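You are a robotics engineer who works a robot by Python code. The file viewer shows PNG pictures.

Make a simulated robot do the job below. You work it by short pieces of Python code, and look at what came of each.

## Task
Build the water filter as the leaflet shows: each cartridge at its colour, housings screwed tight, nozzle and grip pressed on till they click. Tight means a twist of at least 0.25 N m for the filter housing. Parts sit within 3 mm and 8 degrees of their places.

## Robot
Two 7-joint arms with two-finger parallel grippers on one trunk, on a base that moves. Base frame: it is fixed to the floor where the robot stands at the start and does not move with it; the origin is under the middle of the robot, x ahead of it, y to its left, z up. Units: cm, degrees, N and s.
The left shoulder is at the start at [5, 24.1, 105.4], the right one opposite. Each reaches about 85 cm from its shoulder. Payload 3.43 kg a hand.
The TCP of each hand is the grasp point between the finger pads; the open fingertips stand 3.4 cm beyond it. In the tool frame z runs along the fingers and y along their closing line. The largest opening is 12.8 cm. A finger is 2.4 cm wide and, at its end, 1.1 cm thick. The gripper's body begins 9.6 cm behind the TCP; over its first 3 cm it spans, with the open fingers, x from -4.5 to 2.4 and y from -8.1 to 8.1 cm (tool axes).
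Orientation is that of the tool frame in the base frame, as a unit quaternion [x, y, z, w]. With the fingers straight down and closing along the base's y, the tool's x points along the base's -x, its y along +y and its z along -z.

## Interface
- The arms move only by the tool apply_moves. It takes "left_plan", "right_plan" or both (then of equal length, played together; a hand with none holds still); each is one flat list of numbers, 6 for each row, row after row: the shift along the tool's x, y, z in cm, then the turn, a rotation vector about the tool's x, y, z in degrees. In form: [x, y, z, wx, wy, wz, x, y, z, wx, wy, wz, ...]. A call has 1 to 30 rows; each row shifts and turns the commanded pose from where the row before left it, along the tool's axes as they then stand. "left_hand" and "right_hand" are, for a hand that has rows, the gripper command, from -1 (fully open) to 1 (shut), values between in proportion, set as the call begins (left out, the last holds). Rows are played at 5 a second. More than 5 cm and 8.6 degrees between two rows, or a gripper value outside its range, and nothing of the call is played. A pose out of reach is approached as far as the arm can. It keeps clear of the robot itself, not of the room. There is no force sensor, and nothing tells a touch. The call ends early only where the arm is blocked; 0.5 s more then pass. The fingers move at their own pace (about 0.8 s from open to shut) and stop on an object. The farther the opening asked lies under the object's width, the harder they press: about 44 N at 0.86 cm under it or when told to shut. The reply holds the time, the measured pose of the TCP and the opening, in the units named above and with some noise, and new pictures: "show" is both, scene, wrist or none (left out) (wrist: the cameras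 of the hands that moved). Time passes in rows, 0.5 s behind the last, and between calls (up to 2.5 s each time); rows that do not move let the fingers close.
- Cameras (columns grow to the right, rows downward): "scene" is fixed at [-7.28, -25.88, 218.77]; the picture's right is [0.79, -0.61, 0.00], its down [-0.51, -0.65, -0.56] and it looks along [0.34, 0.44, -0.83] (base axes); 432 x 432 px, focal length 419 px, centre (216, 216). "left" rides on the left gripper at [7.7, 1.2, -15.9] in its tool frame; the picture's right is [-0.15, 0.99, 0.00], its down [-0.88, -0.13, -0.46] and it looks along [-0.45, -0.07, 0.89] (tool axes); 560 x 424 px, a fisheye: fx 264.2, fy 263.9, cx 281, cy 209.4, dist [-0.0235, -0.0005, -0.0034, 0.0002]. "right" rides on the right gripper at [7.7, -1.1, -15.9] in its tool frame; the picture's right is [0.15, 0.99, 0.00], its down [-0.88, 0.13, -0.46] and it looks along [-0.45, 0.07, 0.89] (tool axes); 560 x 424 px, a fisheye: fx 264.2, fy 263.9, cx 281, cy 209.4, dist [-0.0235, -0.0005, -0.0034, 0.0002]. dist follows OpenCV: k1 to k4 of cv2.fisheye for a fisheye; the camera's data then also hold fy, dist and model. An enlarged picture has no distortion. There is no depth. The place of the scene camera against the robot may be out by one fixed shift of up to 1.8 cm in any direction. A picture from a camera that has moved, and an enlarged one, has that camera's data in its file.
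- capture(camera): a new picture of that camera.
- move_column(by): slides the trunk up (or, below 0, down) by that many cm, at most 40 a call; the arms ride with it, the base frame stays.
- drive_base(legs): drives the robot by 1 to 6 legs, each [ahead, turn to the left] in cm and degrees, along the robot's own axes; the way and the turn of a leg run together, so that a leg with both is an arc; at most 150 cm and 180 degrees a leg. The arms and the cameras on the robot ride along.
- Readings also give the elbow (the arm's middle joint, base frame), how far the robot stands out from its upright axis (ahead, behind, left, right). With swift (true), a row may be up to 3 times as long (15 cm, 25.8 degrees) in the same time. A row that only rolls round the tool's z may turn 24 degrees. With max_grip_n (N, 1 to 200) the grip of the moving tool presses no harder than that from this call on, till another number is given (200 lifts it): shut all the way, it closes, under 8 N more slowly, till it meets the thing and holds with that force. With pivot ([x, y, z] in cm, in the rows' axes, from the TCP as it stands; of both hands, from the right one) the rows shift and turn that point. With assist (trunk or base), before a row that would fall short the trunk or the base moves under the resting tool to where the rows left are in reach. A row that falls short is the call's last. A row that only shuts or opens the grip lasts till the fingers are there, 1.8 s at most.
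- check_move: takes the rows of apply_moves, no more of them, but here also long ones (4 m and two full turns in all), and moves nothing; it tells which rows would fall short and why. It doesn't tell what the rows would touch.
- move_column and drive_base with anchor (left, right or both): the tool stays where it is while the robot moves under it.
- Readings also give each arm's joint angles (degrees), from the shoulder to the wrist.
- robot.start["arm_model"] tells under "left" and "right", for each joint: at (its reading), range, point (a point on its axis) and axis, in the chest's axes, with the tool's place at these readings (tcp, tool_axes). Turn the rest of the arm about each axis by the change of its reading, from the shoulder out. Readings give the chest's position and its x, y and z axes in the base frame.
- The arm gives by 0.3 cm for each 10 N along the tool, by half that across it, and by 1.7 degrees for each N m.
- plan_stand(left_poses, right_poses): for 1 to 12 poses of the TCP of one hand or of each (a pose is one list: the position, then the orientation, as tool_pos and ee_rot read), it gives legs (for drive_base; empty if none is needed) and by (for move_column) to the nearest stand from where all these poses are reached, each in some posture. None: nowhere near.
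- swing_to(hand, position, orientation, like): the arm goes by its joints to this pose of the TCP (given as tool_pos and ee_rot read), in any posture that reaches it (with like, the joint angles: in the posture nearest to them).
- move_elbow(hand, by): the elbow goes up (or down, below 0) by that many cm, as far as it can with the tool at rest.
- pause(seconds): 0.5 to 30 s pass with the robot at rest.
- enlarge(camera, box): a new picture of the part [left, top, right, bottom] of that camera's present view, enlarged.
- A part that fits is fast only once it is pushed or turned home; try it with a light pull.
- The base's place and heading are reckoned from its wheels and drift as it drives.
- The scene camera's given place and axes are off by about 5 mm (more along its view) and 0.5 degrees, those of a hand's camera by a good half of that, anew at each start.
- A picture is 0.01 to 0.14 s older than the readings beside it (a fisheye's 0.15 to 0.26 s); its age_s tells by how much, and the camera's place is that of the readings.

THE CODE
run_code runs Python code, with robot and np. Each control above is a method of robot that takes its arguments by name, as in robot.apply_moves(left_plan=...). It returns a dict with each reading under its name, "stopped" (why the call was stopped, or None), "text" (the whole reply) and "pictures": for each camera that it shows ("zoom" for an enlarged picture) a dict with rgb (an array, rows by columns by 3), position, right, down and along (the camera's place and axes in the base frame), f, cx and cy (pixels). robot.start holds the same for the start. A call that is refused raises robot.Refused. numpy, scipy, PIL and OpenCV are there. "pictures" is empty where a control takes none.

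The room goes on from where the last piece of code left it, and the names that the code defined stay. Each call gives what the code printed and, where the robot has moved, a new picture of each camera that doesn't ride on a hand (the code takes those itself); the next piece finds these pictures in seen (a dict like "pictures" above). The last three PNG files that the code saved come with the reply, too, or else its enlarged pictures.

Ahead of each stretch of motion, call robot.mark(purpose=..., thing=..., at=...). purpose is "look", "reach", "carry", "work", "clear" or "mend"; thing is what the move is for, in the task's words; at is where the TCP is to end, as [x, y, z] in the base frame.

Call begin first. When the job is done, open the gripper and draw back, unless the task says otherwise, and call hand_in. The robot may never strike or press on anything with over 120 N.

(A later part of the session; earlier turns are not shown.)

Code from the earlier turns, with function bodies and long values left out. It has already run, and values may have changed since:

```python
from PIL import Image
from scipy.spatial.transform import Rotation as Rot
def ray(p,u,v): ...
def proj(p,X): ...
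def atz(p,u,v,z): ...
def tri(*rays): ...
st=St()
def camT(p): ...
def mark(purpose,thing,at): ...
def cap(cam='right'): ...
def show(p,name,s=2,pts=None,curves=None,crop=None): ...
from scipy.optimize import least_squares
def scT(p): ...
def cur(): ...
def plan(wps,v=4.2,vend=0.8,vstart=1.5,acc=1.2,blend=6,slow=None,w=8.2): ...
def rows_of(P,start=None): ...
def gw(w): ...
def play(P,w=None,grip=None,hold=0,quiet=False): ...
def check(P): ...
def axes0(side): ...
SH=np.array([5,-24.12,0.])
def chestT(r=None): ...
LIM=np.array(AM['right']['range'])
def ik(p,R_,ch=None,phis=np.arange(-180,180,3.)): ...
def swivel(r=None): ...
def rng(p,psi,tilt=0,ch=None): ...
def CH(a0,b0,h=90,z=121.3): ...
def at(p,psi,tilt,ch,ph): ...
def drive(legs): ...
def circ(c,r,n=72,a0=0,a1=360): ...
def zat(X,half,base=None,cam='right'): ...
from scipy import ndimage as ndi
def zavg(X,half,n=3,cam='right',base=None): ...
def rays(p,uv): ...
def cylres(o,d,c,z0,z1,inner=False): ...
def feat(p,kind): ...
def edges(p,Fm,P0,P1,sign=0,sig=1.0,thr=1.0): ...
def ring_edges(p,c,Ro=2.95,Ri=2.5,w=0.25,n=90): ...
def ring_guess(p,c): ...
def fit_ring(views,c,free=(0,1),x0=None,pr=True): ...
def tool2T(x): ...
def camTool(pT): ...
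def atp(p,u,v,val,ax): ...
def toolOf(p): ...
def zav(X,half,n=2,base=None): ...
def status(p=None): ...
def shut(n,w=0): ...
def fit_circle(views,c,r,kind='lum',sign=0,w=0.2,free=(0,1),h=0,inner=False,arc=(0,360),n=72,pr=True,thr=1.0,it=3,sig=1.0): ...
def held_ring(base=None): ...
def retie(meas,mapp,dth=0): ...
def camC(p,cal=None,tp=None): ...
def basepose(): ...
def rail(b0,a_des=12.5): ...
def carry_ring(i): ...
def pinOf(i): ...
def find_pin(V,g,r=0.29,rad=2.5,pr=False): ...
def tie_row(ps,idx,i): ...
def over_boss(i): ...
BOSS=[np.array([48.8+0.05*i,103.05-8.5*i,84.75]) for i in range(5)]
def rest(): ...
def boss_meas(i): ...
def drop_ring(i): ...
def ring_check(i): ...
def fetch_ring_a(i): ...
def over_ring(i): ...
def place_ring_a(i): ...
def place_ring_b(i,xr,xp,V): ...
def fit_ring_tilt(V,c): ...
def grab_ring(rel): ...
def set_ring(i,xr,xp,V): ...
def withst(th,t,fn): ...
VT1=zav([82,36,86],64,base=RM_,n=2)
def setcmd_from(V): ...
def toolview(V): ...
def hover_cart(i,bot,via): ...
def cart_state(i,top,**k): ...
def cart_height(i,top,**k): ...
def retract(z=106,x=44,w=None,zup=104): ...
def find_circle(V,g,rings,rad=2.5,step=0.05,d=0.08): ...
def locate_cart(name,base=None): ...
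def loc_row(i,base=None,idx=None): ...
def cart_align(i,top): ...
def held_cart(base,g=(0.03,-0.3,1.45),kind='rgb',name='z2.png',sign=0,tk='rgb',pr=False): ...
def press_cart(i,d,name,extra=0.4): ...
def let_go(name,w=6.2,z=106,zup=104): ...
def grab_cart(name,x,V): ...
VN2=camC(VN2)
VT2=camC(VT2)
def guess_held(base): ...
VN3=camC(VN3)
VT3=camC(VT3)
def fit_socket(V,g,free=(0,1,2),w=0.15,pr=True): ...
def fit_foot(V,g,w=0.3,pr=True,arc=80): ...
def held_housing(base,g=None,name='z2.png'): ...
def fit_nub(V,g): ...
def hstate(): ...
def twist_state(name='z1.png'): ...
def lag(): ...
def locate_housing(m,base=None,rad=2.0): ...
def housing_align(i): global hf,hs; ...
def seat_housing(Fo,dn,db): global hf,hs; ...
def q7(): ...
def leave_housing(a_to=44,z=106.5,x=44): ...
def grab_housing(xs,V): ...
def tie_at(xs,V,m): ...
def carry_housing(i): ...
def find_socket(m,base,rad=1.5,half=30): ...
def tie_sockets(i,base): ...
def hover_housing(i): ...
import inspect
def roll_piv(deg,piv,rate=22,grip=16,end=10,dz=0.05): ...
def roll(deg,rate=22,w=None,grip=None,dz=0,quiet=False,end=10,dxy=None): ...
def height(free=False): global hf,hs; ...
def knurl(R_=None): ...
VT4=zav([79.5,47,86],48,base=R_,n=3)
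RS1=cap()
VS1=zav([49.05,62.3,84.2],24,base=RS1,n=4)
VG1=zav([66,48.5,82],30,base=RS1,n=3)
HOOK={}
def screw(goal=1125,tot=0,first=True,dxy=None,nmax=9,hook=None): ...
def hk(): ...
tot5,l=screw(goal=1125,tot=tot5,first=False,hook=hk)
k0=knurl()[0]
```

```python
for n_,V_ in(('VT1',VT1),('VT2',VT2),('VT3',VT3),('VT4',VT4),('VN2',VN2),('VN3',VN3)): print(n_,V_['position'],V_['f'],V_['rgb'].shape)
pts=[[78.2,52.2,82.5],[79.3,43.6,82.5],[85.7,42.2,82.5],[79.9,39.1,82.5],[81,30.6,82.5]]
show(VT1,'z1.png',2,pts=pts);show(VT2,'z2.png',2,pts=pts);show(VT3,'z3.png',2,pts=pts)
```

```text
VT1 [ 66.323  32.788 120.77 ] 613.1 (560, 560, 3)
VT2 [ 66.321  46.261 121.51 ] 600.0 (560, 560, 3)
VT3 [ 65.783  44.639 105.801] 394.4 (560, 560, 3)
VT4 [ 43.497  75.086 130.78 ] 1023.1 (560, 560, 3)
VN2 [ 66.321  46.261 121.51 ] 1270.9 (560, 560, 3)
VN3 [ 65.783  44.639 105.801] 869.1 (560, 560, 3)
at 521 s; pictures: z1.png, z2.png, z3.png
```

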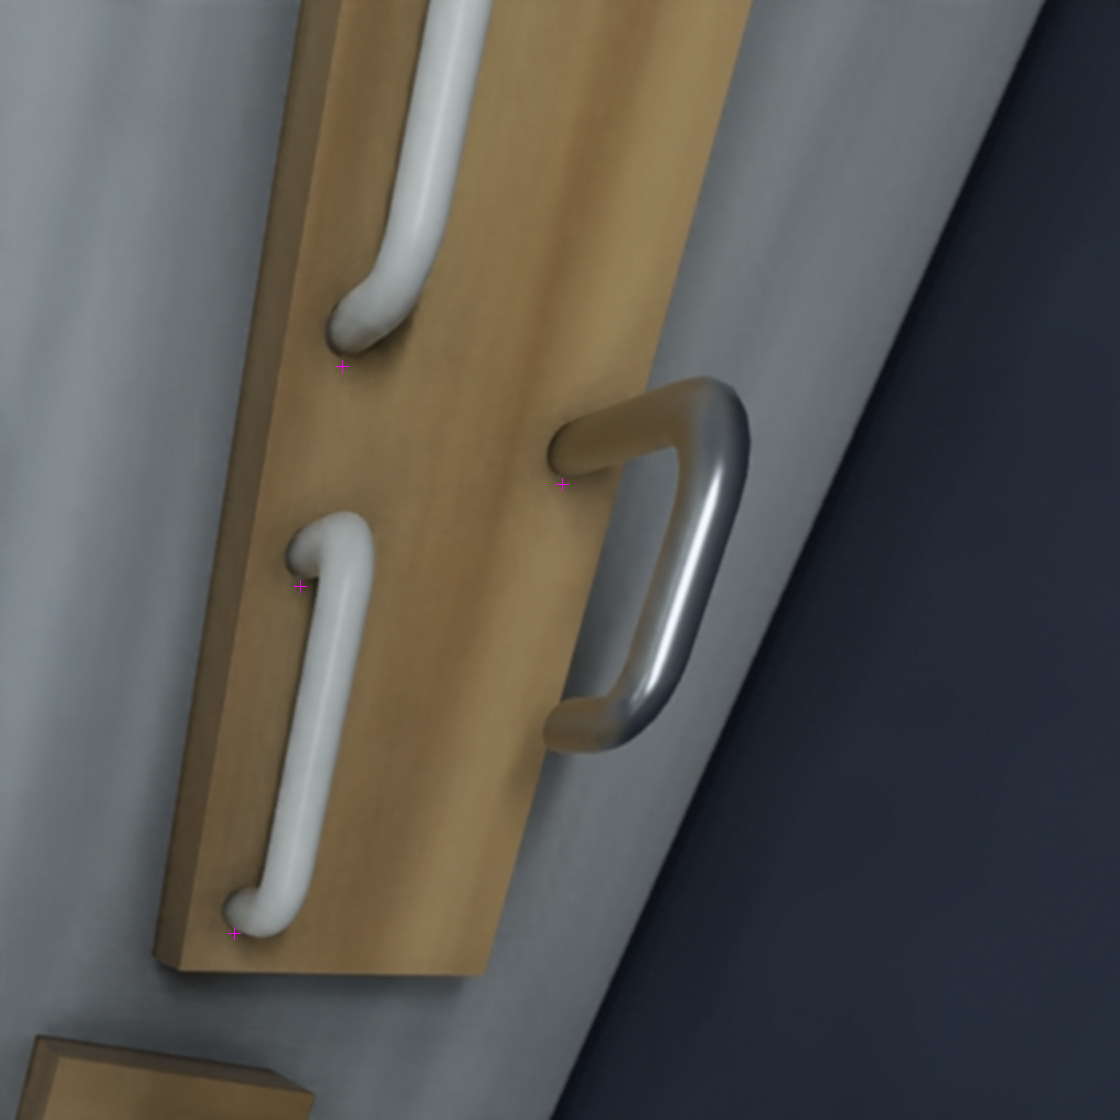

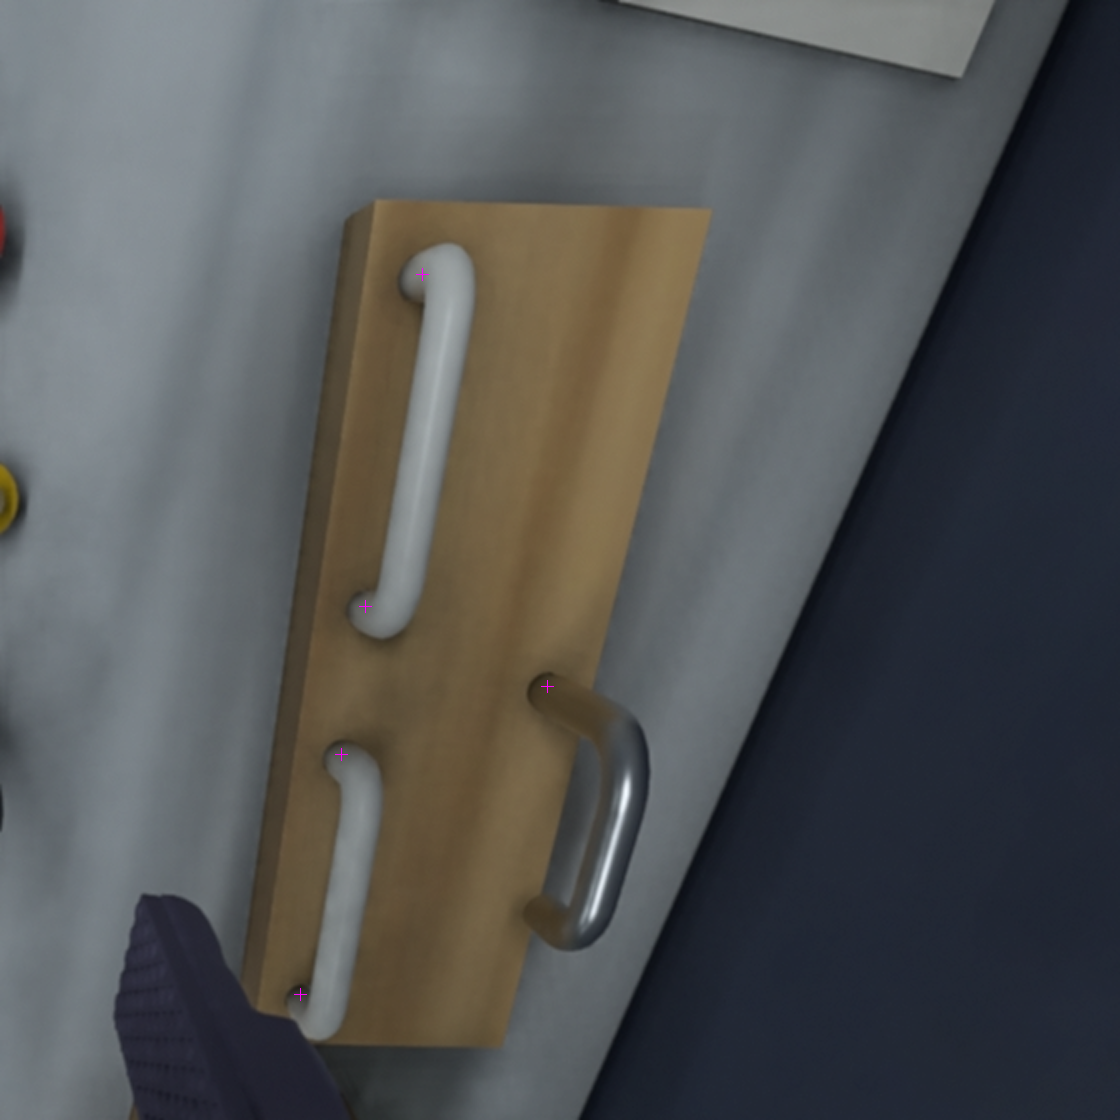

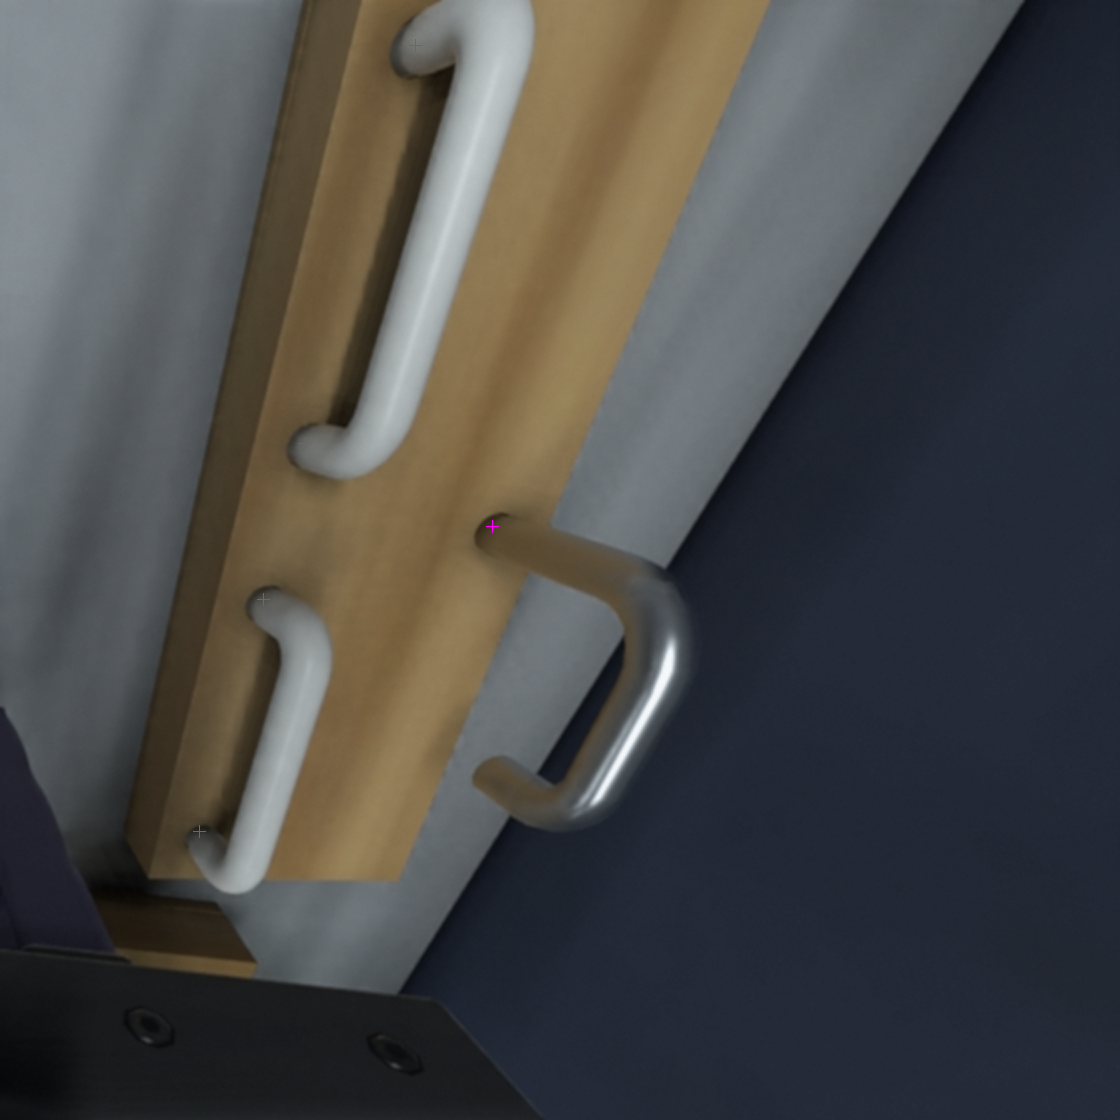

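```python
def uline(L,rb,h1,h2,n=1,rb2=None):
    """U in its own frame: x along the bar, origin on the bar's middle, legs down by h1 (at +x) and h2 (at -x)"""
    rb2=rb if rb2 is None else rb2
    P=[[L/2,0,-z] for z in np.linspace(h1,rb,max(2,int((h1-rb)/0.15*n)),endpoint=False)]
    P+=[[L/2-rb+rb*np.cos(t),0,-rb+rb*np.sin(t)] for t in np.linspace(0,np.pi/2,14*n,endpoint=False)]
    P+=[[x,0,0] for x in np.linspace(L/2-rb,-L/2+rb2,30*n,endpoint=False)]
    P+=[[-L/2+rb2-rb2*np.sin(t),0,-rb2+rb2*np.cos(t)] for t in np.linspace(0,np.pi/2,14*n,endpoint=False)]
    P+=[[-L/2,0,-z] for z in np.linspace(rb2,h2,max(2,int((h2-rb2)/0.15*n)))]
    return np.array(P,float)
def uR(x): return Rot.from_euler('ZYX',[x[3],x[4],x[5]],degrees=True)   # yaw of the bar, pitch, roll
def upose(x,h1,h2): return uR(x).apply(uline(x[6],x[7],h1,h2))+x[:3]
def raydist(o,d,C):
    A=C[:-1]-o;E=np.diff(C,axis=0);Ap=A[None]-(d@A.T)[...,None]*d[:,None];Ep=E[None]-(d@E.T)[...,None]*d[:,None]
    t=np.clip(-(Ap*Ep).sum(2)/((Ep*Ep).sum(2)+1e-12),0,1);return np.linalg.norm(Ap+Ep*t[...,None],axis=2).min(1)
def outline(V,C,r):
    T=np.gradient(C,axis=0);D=C-V['position'];N=np.cross(T,D);N/=np.linalg.norm(N,axis=1)[:,None];return np.r_[C,C],np.r_[N,-N]
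def uedges(V,C,r,w,kind,sign,thr,mask=None):
    CC,N=outline(V,C,r);ok=raydist(V['position'],(lambda d:d/np.linalg.norm(d,axis=1)[:,None])(CC+N*r-V['position']),C)>r-0.02
    if mask is not None: ok&=mask(CC)
    return edges(V,feat(V,kind),(CC+N*(r-w))[ok],(CC+N*(r+w))[ok],sign,thr=thr)
def shifted(V,s): q=dict(V);q['position']=V['position']+np.r_[s,np.zeros(3-len(s))];return q
def fit_U(views,x,h1,h2,free,ws=(0.35,0.2,0.1),kind='orange',sign=1,thr=1.0,shifts=None,fs=(),mask=None,pr=True):
    x=np.array(x,float);S=np.zeros((len(views),2)) if shifts is None else np.array(shifts,float);free=list(free);fs=list(fs)
    for w in ws:
        E=[rays(V,uedges(shifted(V,s),upose(x,h1,h2),x[8],w,kind,sign,thr,mask)[:,:2]) for V,s in zip(views,S)]
        def f(y):
            x[free]=y[:len(free)];S[fs]=y[len(free):].reshape(-1,2);C=upose(x,h1+0.5,h2+0.5)
            return np.concatenate([raydist(V['position']+np.r_[s,0],d,C)-x[8] for V,s,d in zip(views,S,E) if len(d)])
        s_=least_squares(f,np.r_[x[free],S[fs].ravel()],loss='cauchy',f_scale=0.02 if w>0.15 else 0.01,x_scale=np.r_[np.array([1,1,1,10,10,10,1,1,1])[free],np.ones(2*len(fs))]);rr=f(s_.x)
    if pr: print('U',x,'n',[len(e) for e in E],'mad',np.median(np.abs(rr)).round(4),'in',(np.abs(rr)<0.03).mean().round(2),S[fs].ravel())
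    return x.copy(),S.copy()
def ushow(V,x,h1,h2,name=None,s=1):
    C=upose(x,h1,h2)[::2];CC,N=outline(V,C,x[8]);return show(V,name,s,curves=[CC+N*x[8]])
views=[VT4,VT1,VT2,VT3]
S0_=[]
for V_,uv in zip(views,[(358,547),(354,330),(368,610),(312,448)]):
    S0_.append(atz(V_,uv[0]/2,uv[1]/2,82.5)[:2])
print(S0_);S0_=S0_[0]-np.array(S0_)
x=np.array([78.6,47.2,85.0,97.5,0,0,8.5,1.3,0.5])
Image.fromarray(np.hstack([ushow(shifted(V_,s),x,2.3,2.3) for V_,s in zip(views,S0_)])).save('z1.png')
```

```text
[array([79.918, 42.843]), array([79.329, 44.309]), array([79.396, 43.522]), array([79.536, 43.503])]
at 521 s; pictures: none, as the robot has not moved
```

```python
def grid(ims): return np.vstack([np.hstack(ims[:2]),np.hstack(ims[2:4])])
x=np.array([79.36,47.05,85.0,97.6,0,0,8.5,1.3,0.5])
x1,S1_=fit_U(views,x,2.3,2.3,(0,1,2,3),ws=(0.5,0.35),shifts=S0_,fs=(1,2,3))
x1,S1_=fit_U(views,x1,2.0,2.0,(0,1,2,3,5,6,7,8),ws=(0.3,0.15,0.1),shifts=S1_,fs=(1,2,3))
Image.fromarray(grid([ushow(shifted(V_,s),x1,2.3,2.3) for V_,s in zip(views,S1_)])).save('z1.png')
```

```text
U [78.066 47.994 86.59  97.819  0.     0.     8.5    1.3    0.5  ] n [126, 69, 112, 115] mad 0.04 in 0.47 [ 0.004 -0.169 -0.139  0.253  0.116  0.24 ]
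U [78.844 47.487 85.736 97.657  0.    -0.591  8.554  1.223  0.609] n [117, 67, 107, 96] mad 0.0026 in 0.99 [ 0.373 -0.96   0.256 -0.302  0.244 -0.332]
at 521 s; pictures: z1.png
```

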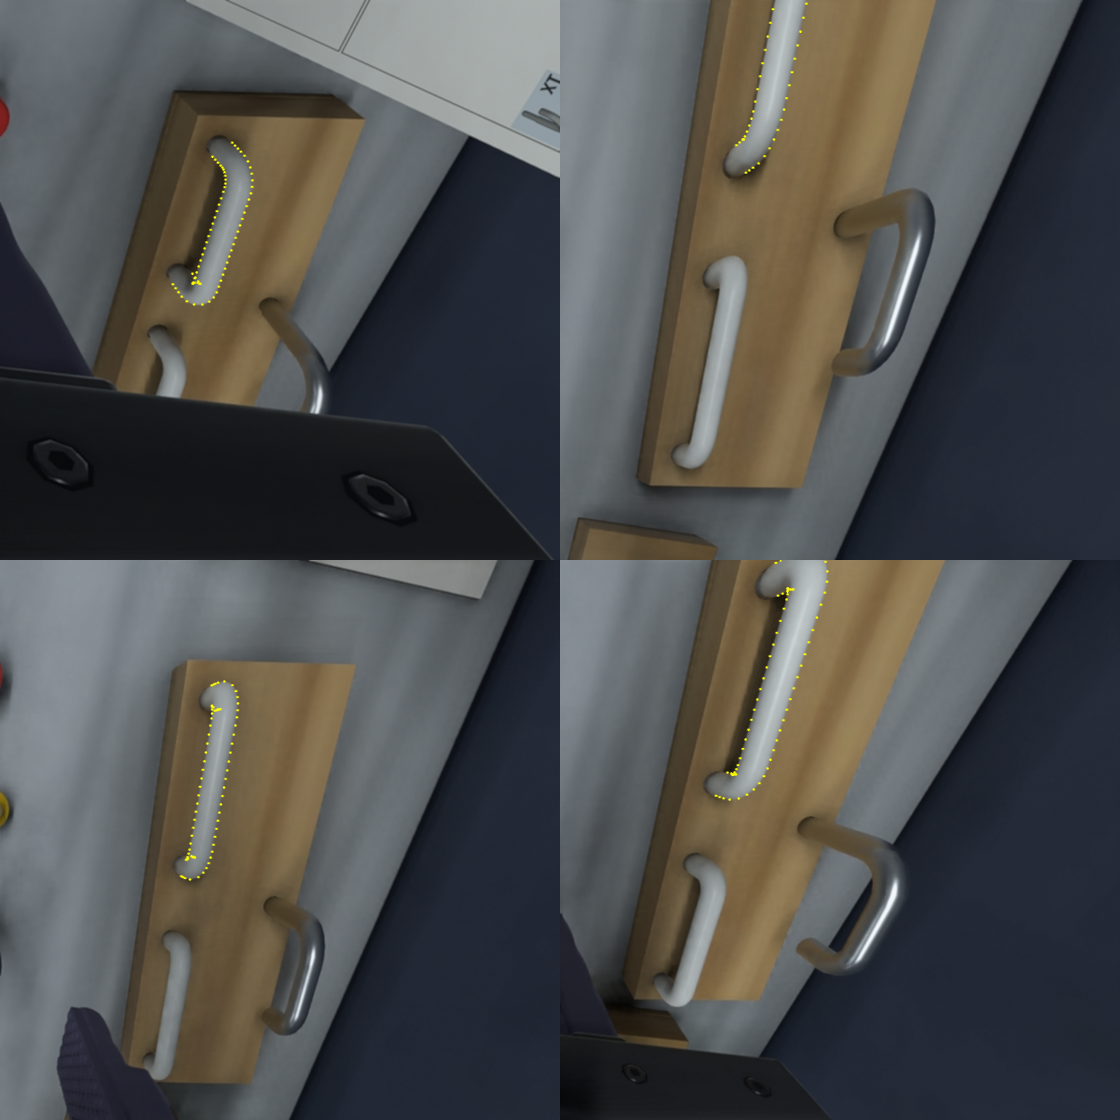

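```python
x1[6:9]=[8.5,1.2,0.6]
x1,S1_=fit_U(views,x1,2.3,2.3,(0,1,2,3,5,7,8),ws=(0.15,0.1),shifts=S1_,fs=(1,2,3))
vs=[shifted(V_,s) for V_,s in zip(views,S1_)]
u=np.array([np.cos(np.radians(x1[3])),np.sin(np.radians(x1[3])),0]);x2=x1.copy();x2[:3]-=13*u
x2,_=fit_U(vs[1:],x2,2.3,2.3,(0,1,2,3,5),ws=(0.4,0.2,0.1))
# board corners
for nm,uvs in dict(TL=[(396,231),None,(376,199),None],TR=[(729,238),None,(711,209),None],BL=[None,(180,970),None,(149,878)],BR=[None,(485,975),(504,1046),(400,881)]).items():
    print(nm,tri(*[ray(V_,q[0]/2,q[1]/2) for V_,q in zip(vs,uvs) if q]))
print('spout foot',tri(*[ray(V_,q[0]/2,q[1]/2) for V_,q in zip(vs,[(537,613),(568,450),(548,692),(497,535)])]))
print('spout tip',tri(*[ray(V_,q[0]/2,q[1]/2) for V_,q in zip(vs[1:],[(562,725),(539,914),(491,776)])]))
```

```text
U [78.67  47.621 85.959 97.648  0.    -0.743  8.5    1.212  0.604] n [125, 71, 110, 101] mad 0.003 in 0.97 [ 0.277 -0.729  0.158 -0.161  0.216 -0.184]
U [80.434 34.742 85.915 97.791  0.     1.408  8.5    1.212  0.604] n [114, 113, 115] mad 0.0073 in 0.94 []
TL (array([76.408, 53.375, 83.095]), [0.01, 0.01])
TR (array([85.289, 54.561, 83.074]), [0.0, 0.0])
BL (array([79.699, 28.705, 83.274]), [0.05, 0.05])
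BR (array([88.554, 29.931, 83.331]), [0.02, 0.03, 0.05])
spout foot (array([85.445, 41.933, 83.345]), [0.02, 0.06, 0.08, 0.04])
spout tip (array([86.031, 35.917, 86.662]), [0.03, 0.05, 0.04])
at 521 s; pictures: none, as the robot has not moved
```

```python
print(tri(*[ray(V_,q[0]/2,q[1]/2) for V_,q in zip(vs[1:],[(712,408),(620,735),(655,590)])]))
xs_=np.array([85.73,38.95,89.7,96,0,0,6.0,1.2,0.6])
xsp,_=fit_U(vs[1:],xs_,5.8,2.6,(0,1,2,3),ws=(0.5,0.3),kind='rgb',sign=0,thr=0.8)
xsp,_=fit_U(vs[1:],xsp,5.8,2.6,(0,1,2,3,4,5,6,7,8),ws=(0.25,0.15,0.1),kind='rgb',sign=0,thr=0.8)
Image.fromarray(grid([ushow(V_,xsp,6.3,3) for V_ in vs])).save('z1.png')
```

```text
(array([85.532, 41.754, 88.228]), [0.07, 0.07, 0.05])
U [85.853 38.924 89.202 97.409  0.     0.     6.     1.2    0.6  ] n [179, 178, 191] mad 0.0415 in 0.38 []
U [85.922 38.804 89.156 98.116 -1.782  0.729  6.029  1.942  0.581] n [175, 163, 176] mad 0.0109 in 0.72 []
at 521 s; pictures: z1.png
```

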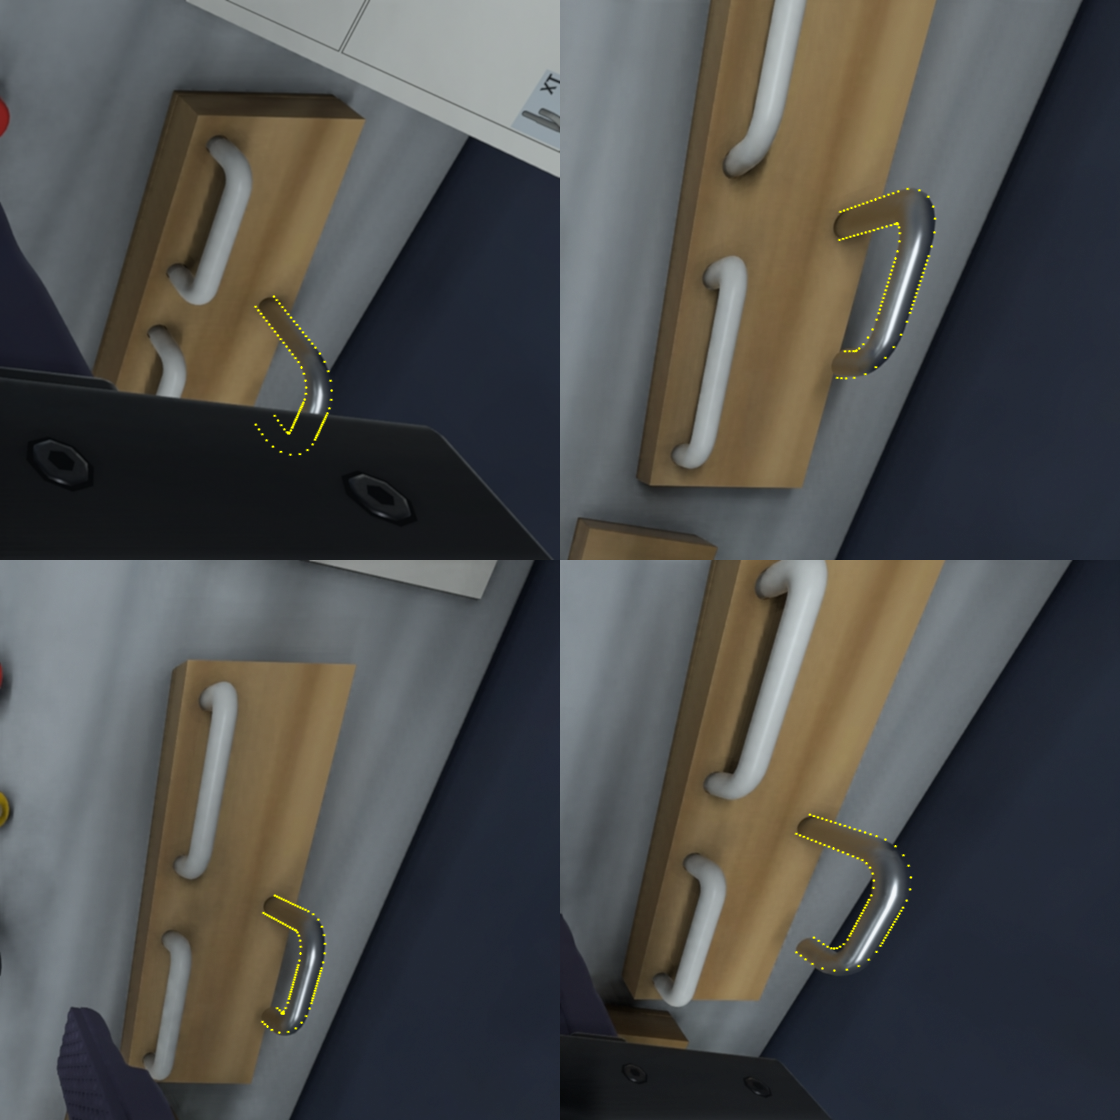

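```python
print('table back edge',atz(vs[3],510,0,80.1),atz(vs[3],200,495,80.1),atz(vs[2],534,0,80.1),atz(vs[2],290,560,80.1))
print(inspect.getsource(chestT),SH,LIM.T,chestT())
c0,Rc=chestT()
for b0 in(23,30,40):
    ch=(c0+[0,b0-23,0],Rc);print('--- base',b0)
    for p,psi in(([78.67,47.62,87.7],97.6),([80.43,34.74,87.7],97.6),([85.9,38.8,91],98),([48.9,81.8,105],90),([48.8,98.8,105],90),([46,69,108],0)):
        rng(np.array(p),psi,0,ch)
Lc=camT(cap('left'));show(Lc,'z1.png',2,pts=[np.r_[b_[:2],100] for b_ in BOSS])
```

```text
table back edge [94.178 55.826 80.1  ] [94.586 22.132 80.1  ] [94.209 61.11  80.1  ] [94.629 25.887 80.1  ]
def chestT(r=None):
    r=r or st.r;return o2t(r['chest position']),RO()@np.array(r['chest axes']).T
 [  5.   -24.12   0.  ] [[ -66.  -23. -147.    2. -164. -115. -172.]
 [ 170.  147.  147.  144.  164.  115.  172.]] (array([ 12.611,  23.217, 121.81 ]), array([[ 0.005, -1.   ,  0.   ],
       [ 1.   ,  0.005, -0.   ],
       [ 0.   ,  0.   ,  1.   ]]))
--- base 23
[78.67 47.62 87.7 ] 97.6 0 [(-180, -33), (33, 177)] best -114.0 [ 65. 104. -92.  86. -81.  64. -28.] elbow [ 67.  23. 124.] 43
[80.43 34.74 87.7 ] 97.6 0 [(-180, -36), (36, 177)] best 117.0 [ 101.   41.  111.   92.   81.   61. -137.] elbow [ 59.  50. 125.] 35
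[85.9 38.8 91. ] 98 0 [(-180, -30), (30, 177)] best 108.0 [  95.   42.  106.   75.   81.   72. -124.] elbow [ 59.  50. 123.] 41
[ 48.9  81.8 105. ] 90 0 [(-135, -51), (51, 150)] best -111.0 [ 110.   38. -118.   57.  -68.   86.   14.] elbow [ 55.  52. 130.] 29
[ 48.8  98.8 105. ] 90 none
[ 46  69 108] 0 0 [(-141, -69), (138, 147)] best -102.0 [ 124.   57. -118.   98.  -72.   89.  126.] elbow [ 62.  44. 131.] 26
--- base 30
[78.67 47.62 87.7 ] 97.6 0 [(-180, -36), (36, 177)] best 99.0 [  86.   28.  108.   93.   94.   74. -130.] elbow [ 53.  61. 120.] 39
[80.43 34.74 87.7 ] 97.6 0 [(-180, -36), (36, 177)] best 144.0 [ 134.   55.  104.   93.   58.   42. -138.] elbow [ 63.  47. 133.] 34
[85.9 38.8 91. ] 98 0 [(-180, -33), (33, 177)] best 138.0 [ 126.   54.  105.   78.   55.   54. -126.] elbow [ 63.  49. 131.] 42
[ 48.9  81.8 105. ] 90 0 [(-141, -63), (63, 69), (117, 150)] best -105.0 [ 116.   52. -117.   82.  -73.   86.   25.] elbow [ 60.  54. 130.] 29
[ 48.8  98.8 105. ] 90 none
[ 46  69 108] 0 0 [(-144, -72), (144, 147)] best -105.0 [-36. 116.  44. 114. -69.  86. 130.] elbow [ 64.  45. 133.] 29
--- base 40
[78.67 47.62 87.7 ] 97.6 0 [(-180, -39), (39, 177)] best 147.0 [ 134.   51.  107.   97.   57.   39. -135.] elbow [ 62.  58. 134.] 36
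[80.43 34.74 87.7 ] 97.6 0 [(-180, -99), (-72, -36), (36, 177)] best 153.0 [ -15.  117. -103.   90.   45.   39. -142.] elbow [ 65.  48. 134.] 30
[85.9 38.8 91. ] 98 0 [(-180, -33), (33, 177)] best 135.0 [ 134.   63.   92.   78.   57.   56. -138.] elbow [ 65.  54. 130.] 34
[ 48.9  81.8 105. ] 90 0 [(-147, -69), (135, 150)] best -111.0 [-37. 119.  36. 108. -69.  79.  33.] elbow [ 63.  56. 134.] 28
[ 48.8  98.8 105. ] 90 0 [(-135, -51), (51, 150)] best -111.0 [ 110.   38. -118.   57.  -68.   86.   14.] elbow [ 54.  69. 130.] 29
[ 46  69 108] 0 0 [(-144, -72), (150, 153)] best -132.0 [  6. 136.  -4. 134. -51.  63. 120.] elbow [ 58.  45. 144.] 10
at 521 s; pictures: z1.png
```

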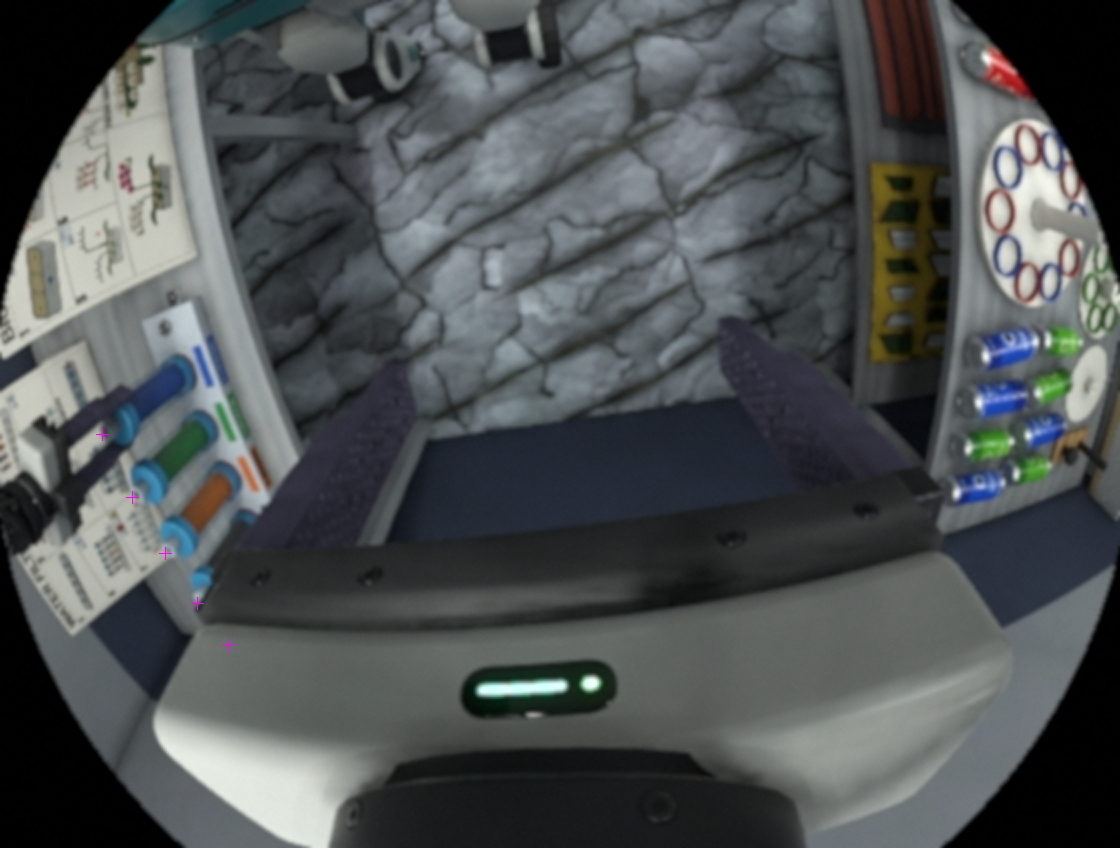

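```python
print('corner',atp(scT(seen['scene']),127,40,126,1))
T1=x1.copy();T2=x2.copy();SP=xsp.copy()
c=cur()[0];mark('clear','filter housing',[c[0],c[1],106]);shut(None,w=7.2)
P1=plan([[c[0],c[1],106.5,st.psi+25,0],[69,65,106,70,0],[T1[0],T1[1],101,T1[3],0],[T1[0],T1[1],95,T1[3],0]],blend=[1.5,8,4],vend=1.2,vstart=2.5)
k=next(i for i,p in enumerate(P1) if p[0][0]>54);check(P1);print(k,np.round([np.r_[p[0],p[2]] for p in P1],1))
```

```text
corner [ 94.399 126.    101.682]
t 521.8 stop None | tcp [49.171 69.    98.94 ] psi -34.07 zaxis(deg) [ 0.105 -0.045] w 7.22 | q [95.1, 64.8, -95.3, 98.7, -88.0, 89.1, 157.6] elbow [ 63.969  43.108 122.82 ] | base [12.137 23.053] 89.6 chest [ 12.606  23.239 121.82 ]
   rows 1 err [ 0.043  0.092 -0.03 ] [-0.045 -0.105 -0.17 ]
20 rows: every row is in reach
5 [[ 49.1  68.9 100.7 -28. ]
 [ 49.1  68.9 103.1 -20.3]
 [ 49.2  68.9 105.4 -12.3]
 [ 50.3  68.7 106.5  -4.3]
 [ 52.3  68.3 106.4   3.7]
 [ 54.3  67.9 106.4  11.7]
 [ 56.3  67.5 106.3  19.6]
 [ 58.3  67.1 106.3  27.6]
 [ 60.3  66.7 106.2  35.6]
 [ 62.4  66.3 106.2  43.6]
 [ 64.4  65.6 106.   51.6]
 [ 66.5  64.6 105.8  59.5]
 [ 68.7  63.1 105.4  67.5]
 [ 71.1  60.8 104.8  75.5]
 [ 73.2  57.4 103.8  82. ]
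 [ 75.1  54.  102.8  87.5]
 [ 77.1  50.5 101.8  93. ]
 [ 78.5  47.9  99.5  97.2]
 [ 78.7  47.6  96.7  97.6]
 [ 78.7  47.6  95.   97.6]]
at 522 s; pictures: scene
```

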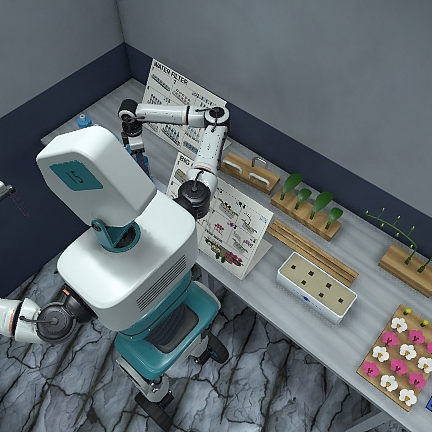

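```python
mark('reach','tube',[T1[0],T1[1],87.6]);play(P1);rest()
R_=cap();VU=zav(T1[:3],50,base=R_,n=2)
def find_U(V,x,h,rad=1.2,kind='orange'):
    Fm=ndi.gaussian_filter(feat(V,kind),1.5);C=upose(x,h,h)[::2];CC,N=outline(V,C,x[8]);best=(-1e9,None)
    sm=lambda X:ndi.map_coordinates(Fm,(proj(V,X)[:,::-1]-.5).T,order=1,mode='nearest')
    for da in np.arange(-rad,rad+.01,0.1):
        for db in np.arange(-rad,rad+.01,0.1):
            s=(sm(CC+N*0.75+[da,db,0])-sm(CC+N*0.45+[da,db,0])).mean()
            if s>best[0]: best=(s,(da,db))
    y=x.copy();y[:2]+=best[1];return y
xu=find_U(VU,T1,2.3);xu,_=fit_U([VU],xu,2.3,2.3,(0,1,2,3),ws=(0.2,0.1));xu2,_=fit_U([VU],xu,2.3,2.3,(0,1,2,3,5),ws=(0.1,))
ushow(VU,xu,2.3,2.3,'z2.png',2);show(camC(R_),'z1.png',2);print(VU['tp'][0],cur()[0])
```

```text
t 526.2 stop None | tcp [78.573 47.566 94.92 ] psi 97.32 zaxis(deg) [-0.02  -0.486] w 7.22 | q [97.5, 108.3, -100.1, 88.9, -92.4, 87.4, -26.8] elbow [ 66.756  20.252 120.06 ] | base [12.137 23.053] 89.6 chest [ 12.567  23.155 121.64 ]
   rows 20 err [-0.097 -0.056 -0.08 ] [-0.486  0.019 -0.327]
U [78.652 47.285 85.289 97.52   0.    -0.743  8.5    1.212  0.604] n [133] mad 0.0034 in 0.99 []
U [78.653 47.303 85.263 97.519  0.    -0.245  8.5    1.212  0.604] n [133] mad 0.0018 in 1.0 []
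[78.603 47.708 95.158] [78.67  47.621 95.   ]
at 527 s; pictures: scene, z2.png, z1.png
```

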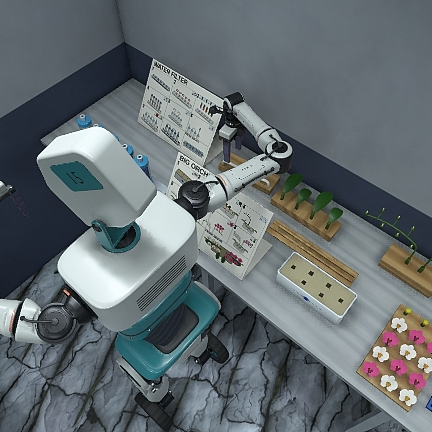

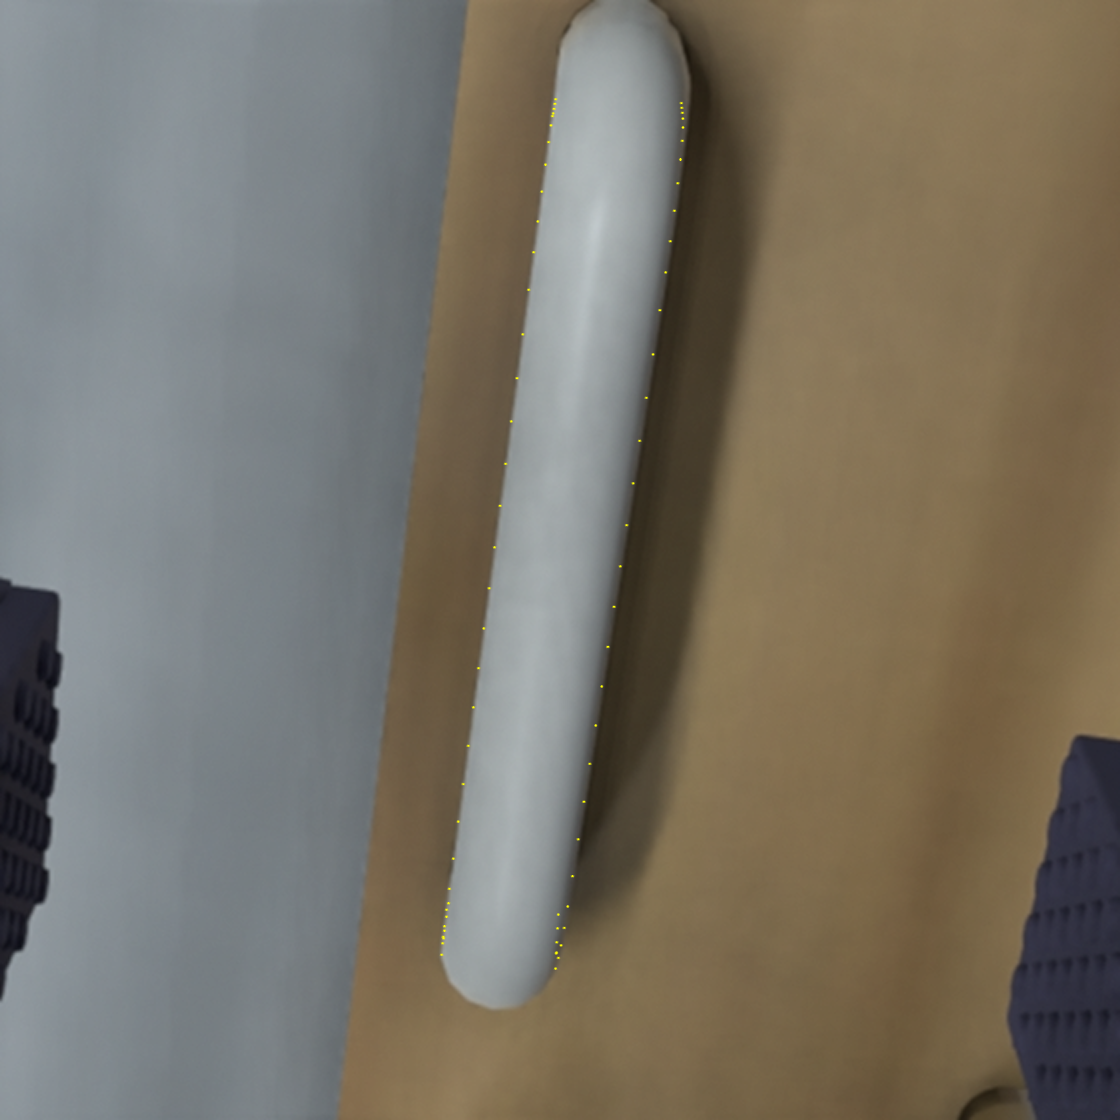

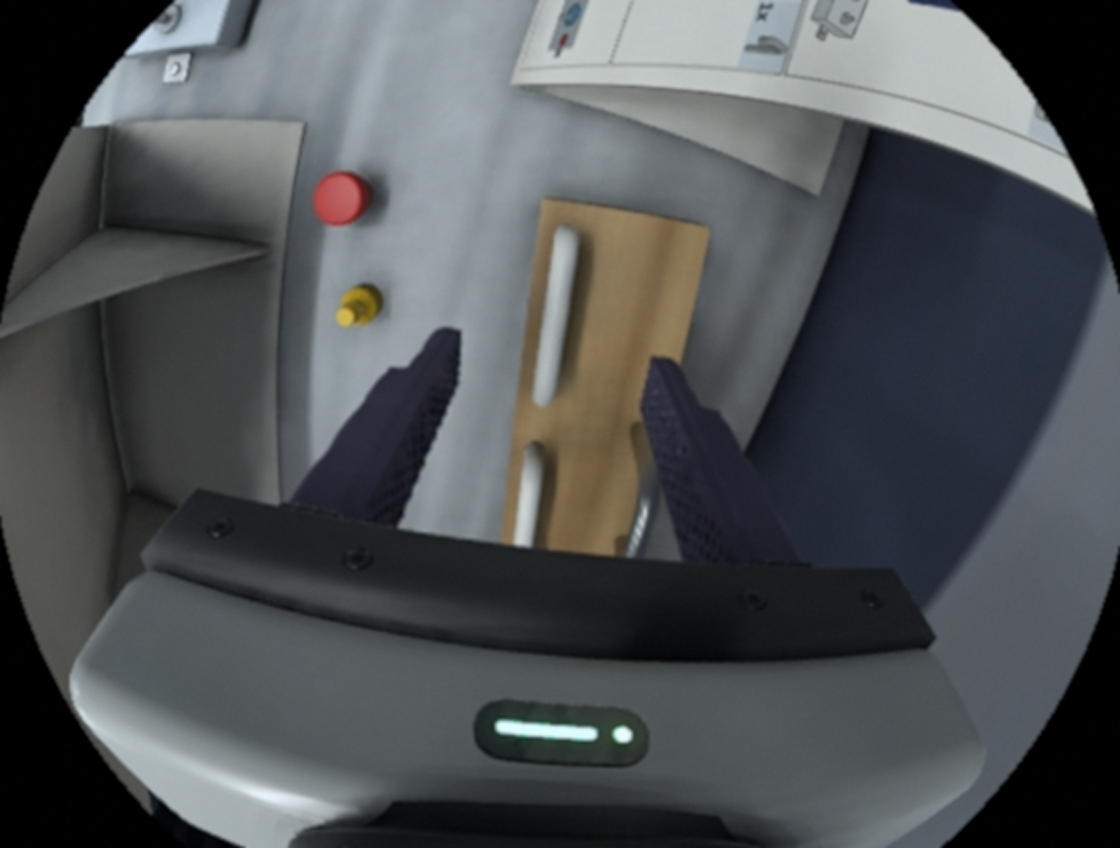

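```python
def outline(V,C,r):
    T=np.gradient(C,axis=0);D=C-V['position'];D/=np.linalg.norm(D,axis=1)[:,None];N=np.cross(T,D);N/=np.linalg.norm(N,axis=1)[:,None]
    CC=[C,C];NN=[N,-N];s=(T*D).sum(1)/np.linalg.norm(T,axis=1)
    for i in range(1,len(C)-1):
        if abs(s[i])>0.9 and abs(s[i])>=abs(s[i-1]) and abs(s[i])>=abs(s[i+1]):
            M=np.cross(D[i],N[i]);t=np.linspace(0,2*np.pi,48,endpoint=False);CC.append(np.repeat(C[i][None],48,0));NN.append(np.outer(np.cos(t),N[i])+np.outer(np.sin(t),M))
    CC=np.concatenate(CC);NN=np.concatenate(NN);d=CC+NN*r-V['position'];d/=np.linalg.norm(d,axis=1)[:,None];ok=raydist(V['position'],d,C)>r-0.015
    return CC[ok],NN[ok]
def ushow(V,x,h1,h2,name=None,s=1):
    C=upose(x,h1,h2);CC,N=outline(V,C,x[8]);return show(V,name,s,curves=[(CC+N*x[8])[::2]])
VU=zav(T1[:3],60,base=R_,n=3);RU1=R_
VG2=zav([65.5,51.2,82],22,base=R_,n=4);VNZ2=zav([67.4,44.8,82],22,base=R_,n=4)
xu,_=fit_U([VU],np.r_[xu[:2],85.7,xu[3:]],2.3,2.3,(0,1,2,3,8),ws=(0.3,0.2,0.1))
ushow(VU,xu,2.3,2.3,'z2.png',2)
Image.fromarray(np.hstack([show(VG2,None,1),show(VNZ2,None,1)])).save('z3.png')
```

```text
U [78.69  47.138 84.891 97.507  0.    -0.743  8.5    1.212  0.617] n [159] mad 0.0031 in 1.0 []
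at 527 s; pictures: z2.png, z3.png
```

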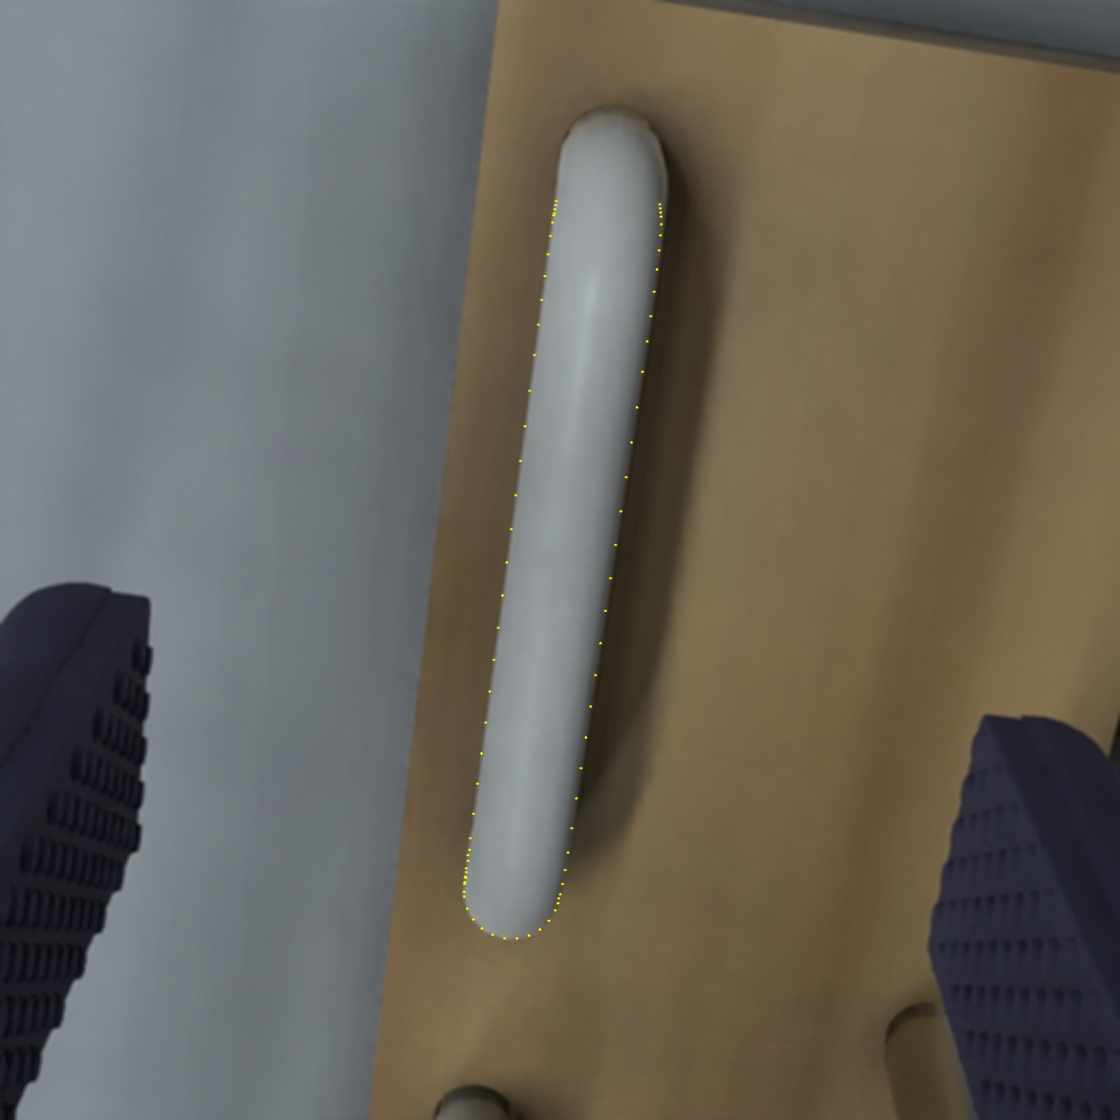

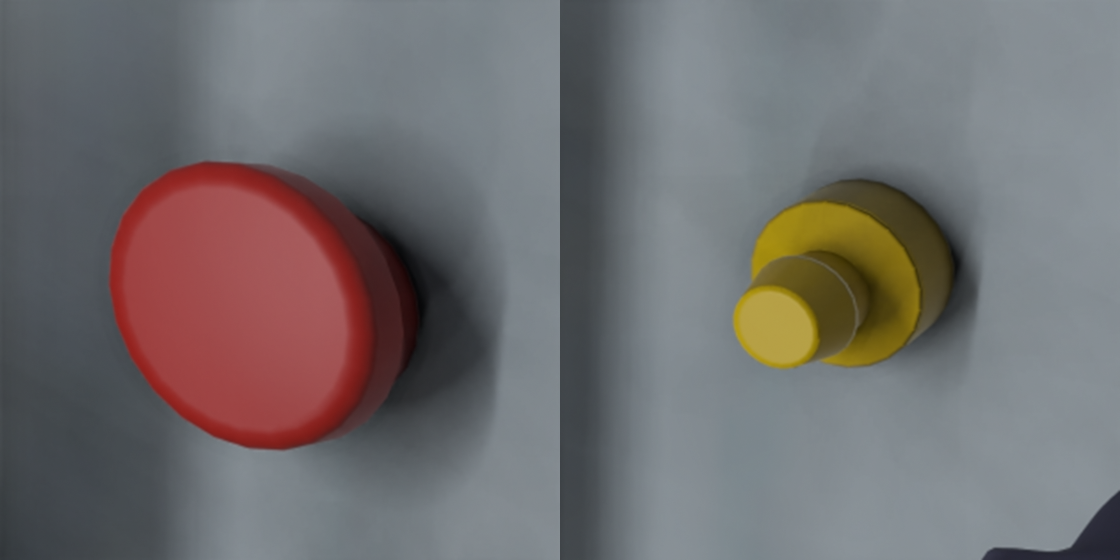

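```python
for z in(85.5,85.7,85.9):
    xu_,_=fit_U([VU],np.r_[xu[0],xu[1]+0.42*(z-84.9),z,xu[3:]],2.3,2.3,(0,1,3,8),ws=(0.2,0.1))
    leg=upose(xu_,z-83.1,2.3)[0];print(leg,fit_circle([VU],leg,0.6,kind='orange',sign=1,w=0.2,arc=(20,170),free=(0,1),pr=False))
xj,Sj=fit_U([VU]+vs,np.r_[78.65,47.5,85.8,xu[3:]],2.3,2.3,(0,1,2,3,5,7,8),ws=(0.3,0.15,0.1),shifts=np.zeros((5,2)),fs=(1,2,3,4))
print(atz(VU,325,0,83.1),atz(VU,559,35,83.1),atz(VU,249,0,83.1),atz(VU,186,559,83.1))
```

```text
U [78.633 47.414 85.5   97.53   0.    -0.743  8.5    1.212  0.602] n [159] mad 0.0036 in 0.99 []
[78.107 51.632 83.1  ] [78.102 51.662 83.1    0.6    0.   ]
U [78.615 47.506 85.7   97.53   0.    -0.743  8.5    1.212  0.597] n [159] mad 0.0036 in 0.95 []
[78.091 51.724 83.1  ] [78.    51.792 83.1    0.6    0.   ]
U [78.596 47.598 85.9   97.528  0.    -0.743  8.5    1.212  0.593] n [159] mad 0.0035 in 0.92 []
[78.076 51.817 83.1  ] [77.998 51.784 83.1    0.6    0.   ]
U [78.596 47.621 85.918 97.598  0.    -0.594  8.5    1.207  0.602] n [159, 125, 70, 128, 101] mad 0.0045 in 0.96 [-0.106  0.025 -0.091 -0.012 -0.088 -0.001 -0.102  0.005]
[77.993 53.651 83.1  ] [83.339 54.401 83.1  ] [76.346 53.185 83.1  ] [78.345 38.561 83.1  ]
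at 527 s; pictures: none, as the robot has not moved
```

```python
def grab_U(xu,V,dz=1.7,w=3.4,n=25,along=0):
    t,Rt=V['tp'];c=cur()[0];u=uR(xu).apply([1,0,0]);rel=xu[:3]+u*along-t;tg=c+rel+[0,0,dz]
    psi=st.psi+(xu[3]-np.degrees(np.arctan2(*Rt.apply([1,0,0])[1::-1]))+180)%360-180-0.1;print('rel',rel,'psi',psi)
    P=plan([[tg[0],tg[1],tg[2]+4,psi,0],list(tg)],v=3.0,vend=0.7,blend=2);check(P);play(P,w=w,quiet=True);shut(n)
xu=np.r_[78.598,47.59,85.88,97.53,0,-0.6,8.5,1.2,0.595]
grab_U(xu,VU);rest()
R_=cap();t,Rt=toolOf(R_);VH_=zav(t+Rt.apply([0.8,0,2]),90,base=R_,n=2);show(VH_,'z1.png',2)
```

```text
rel [-0.005 -0.118 -9.278] psi 97.76780301812883
4 rows: every row is in reach
t 529.9 stop None | tcp [78.449 47.562 87.49 ] psi 97.89 zaxis(deg) [-0.006 -0.162] w 1.07 | q [96.1, 105.8, -113.3, 85.9, -90.5, 72.7, -27.4] elbow [ 67.075  21.646 120.12 ] | base [12.137 23.053] 89.6 chest [ 12.566  23.196 121.61 ]
   rows 1 err [-0.216  0.058  0.068] [-0.162  0.006  0.125]
at 530 s; pictures: scene, z1.png
```

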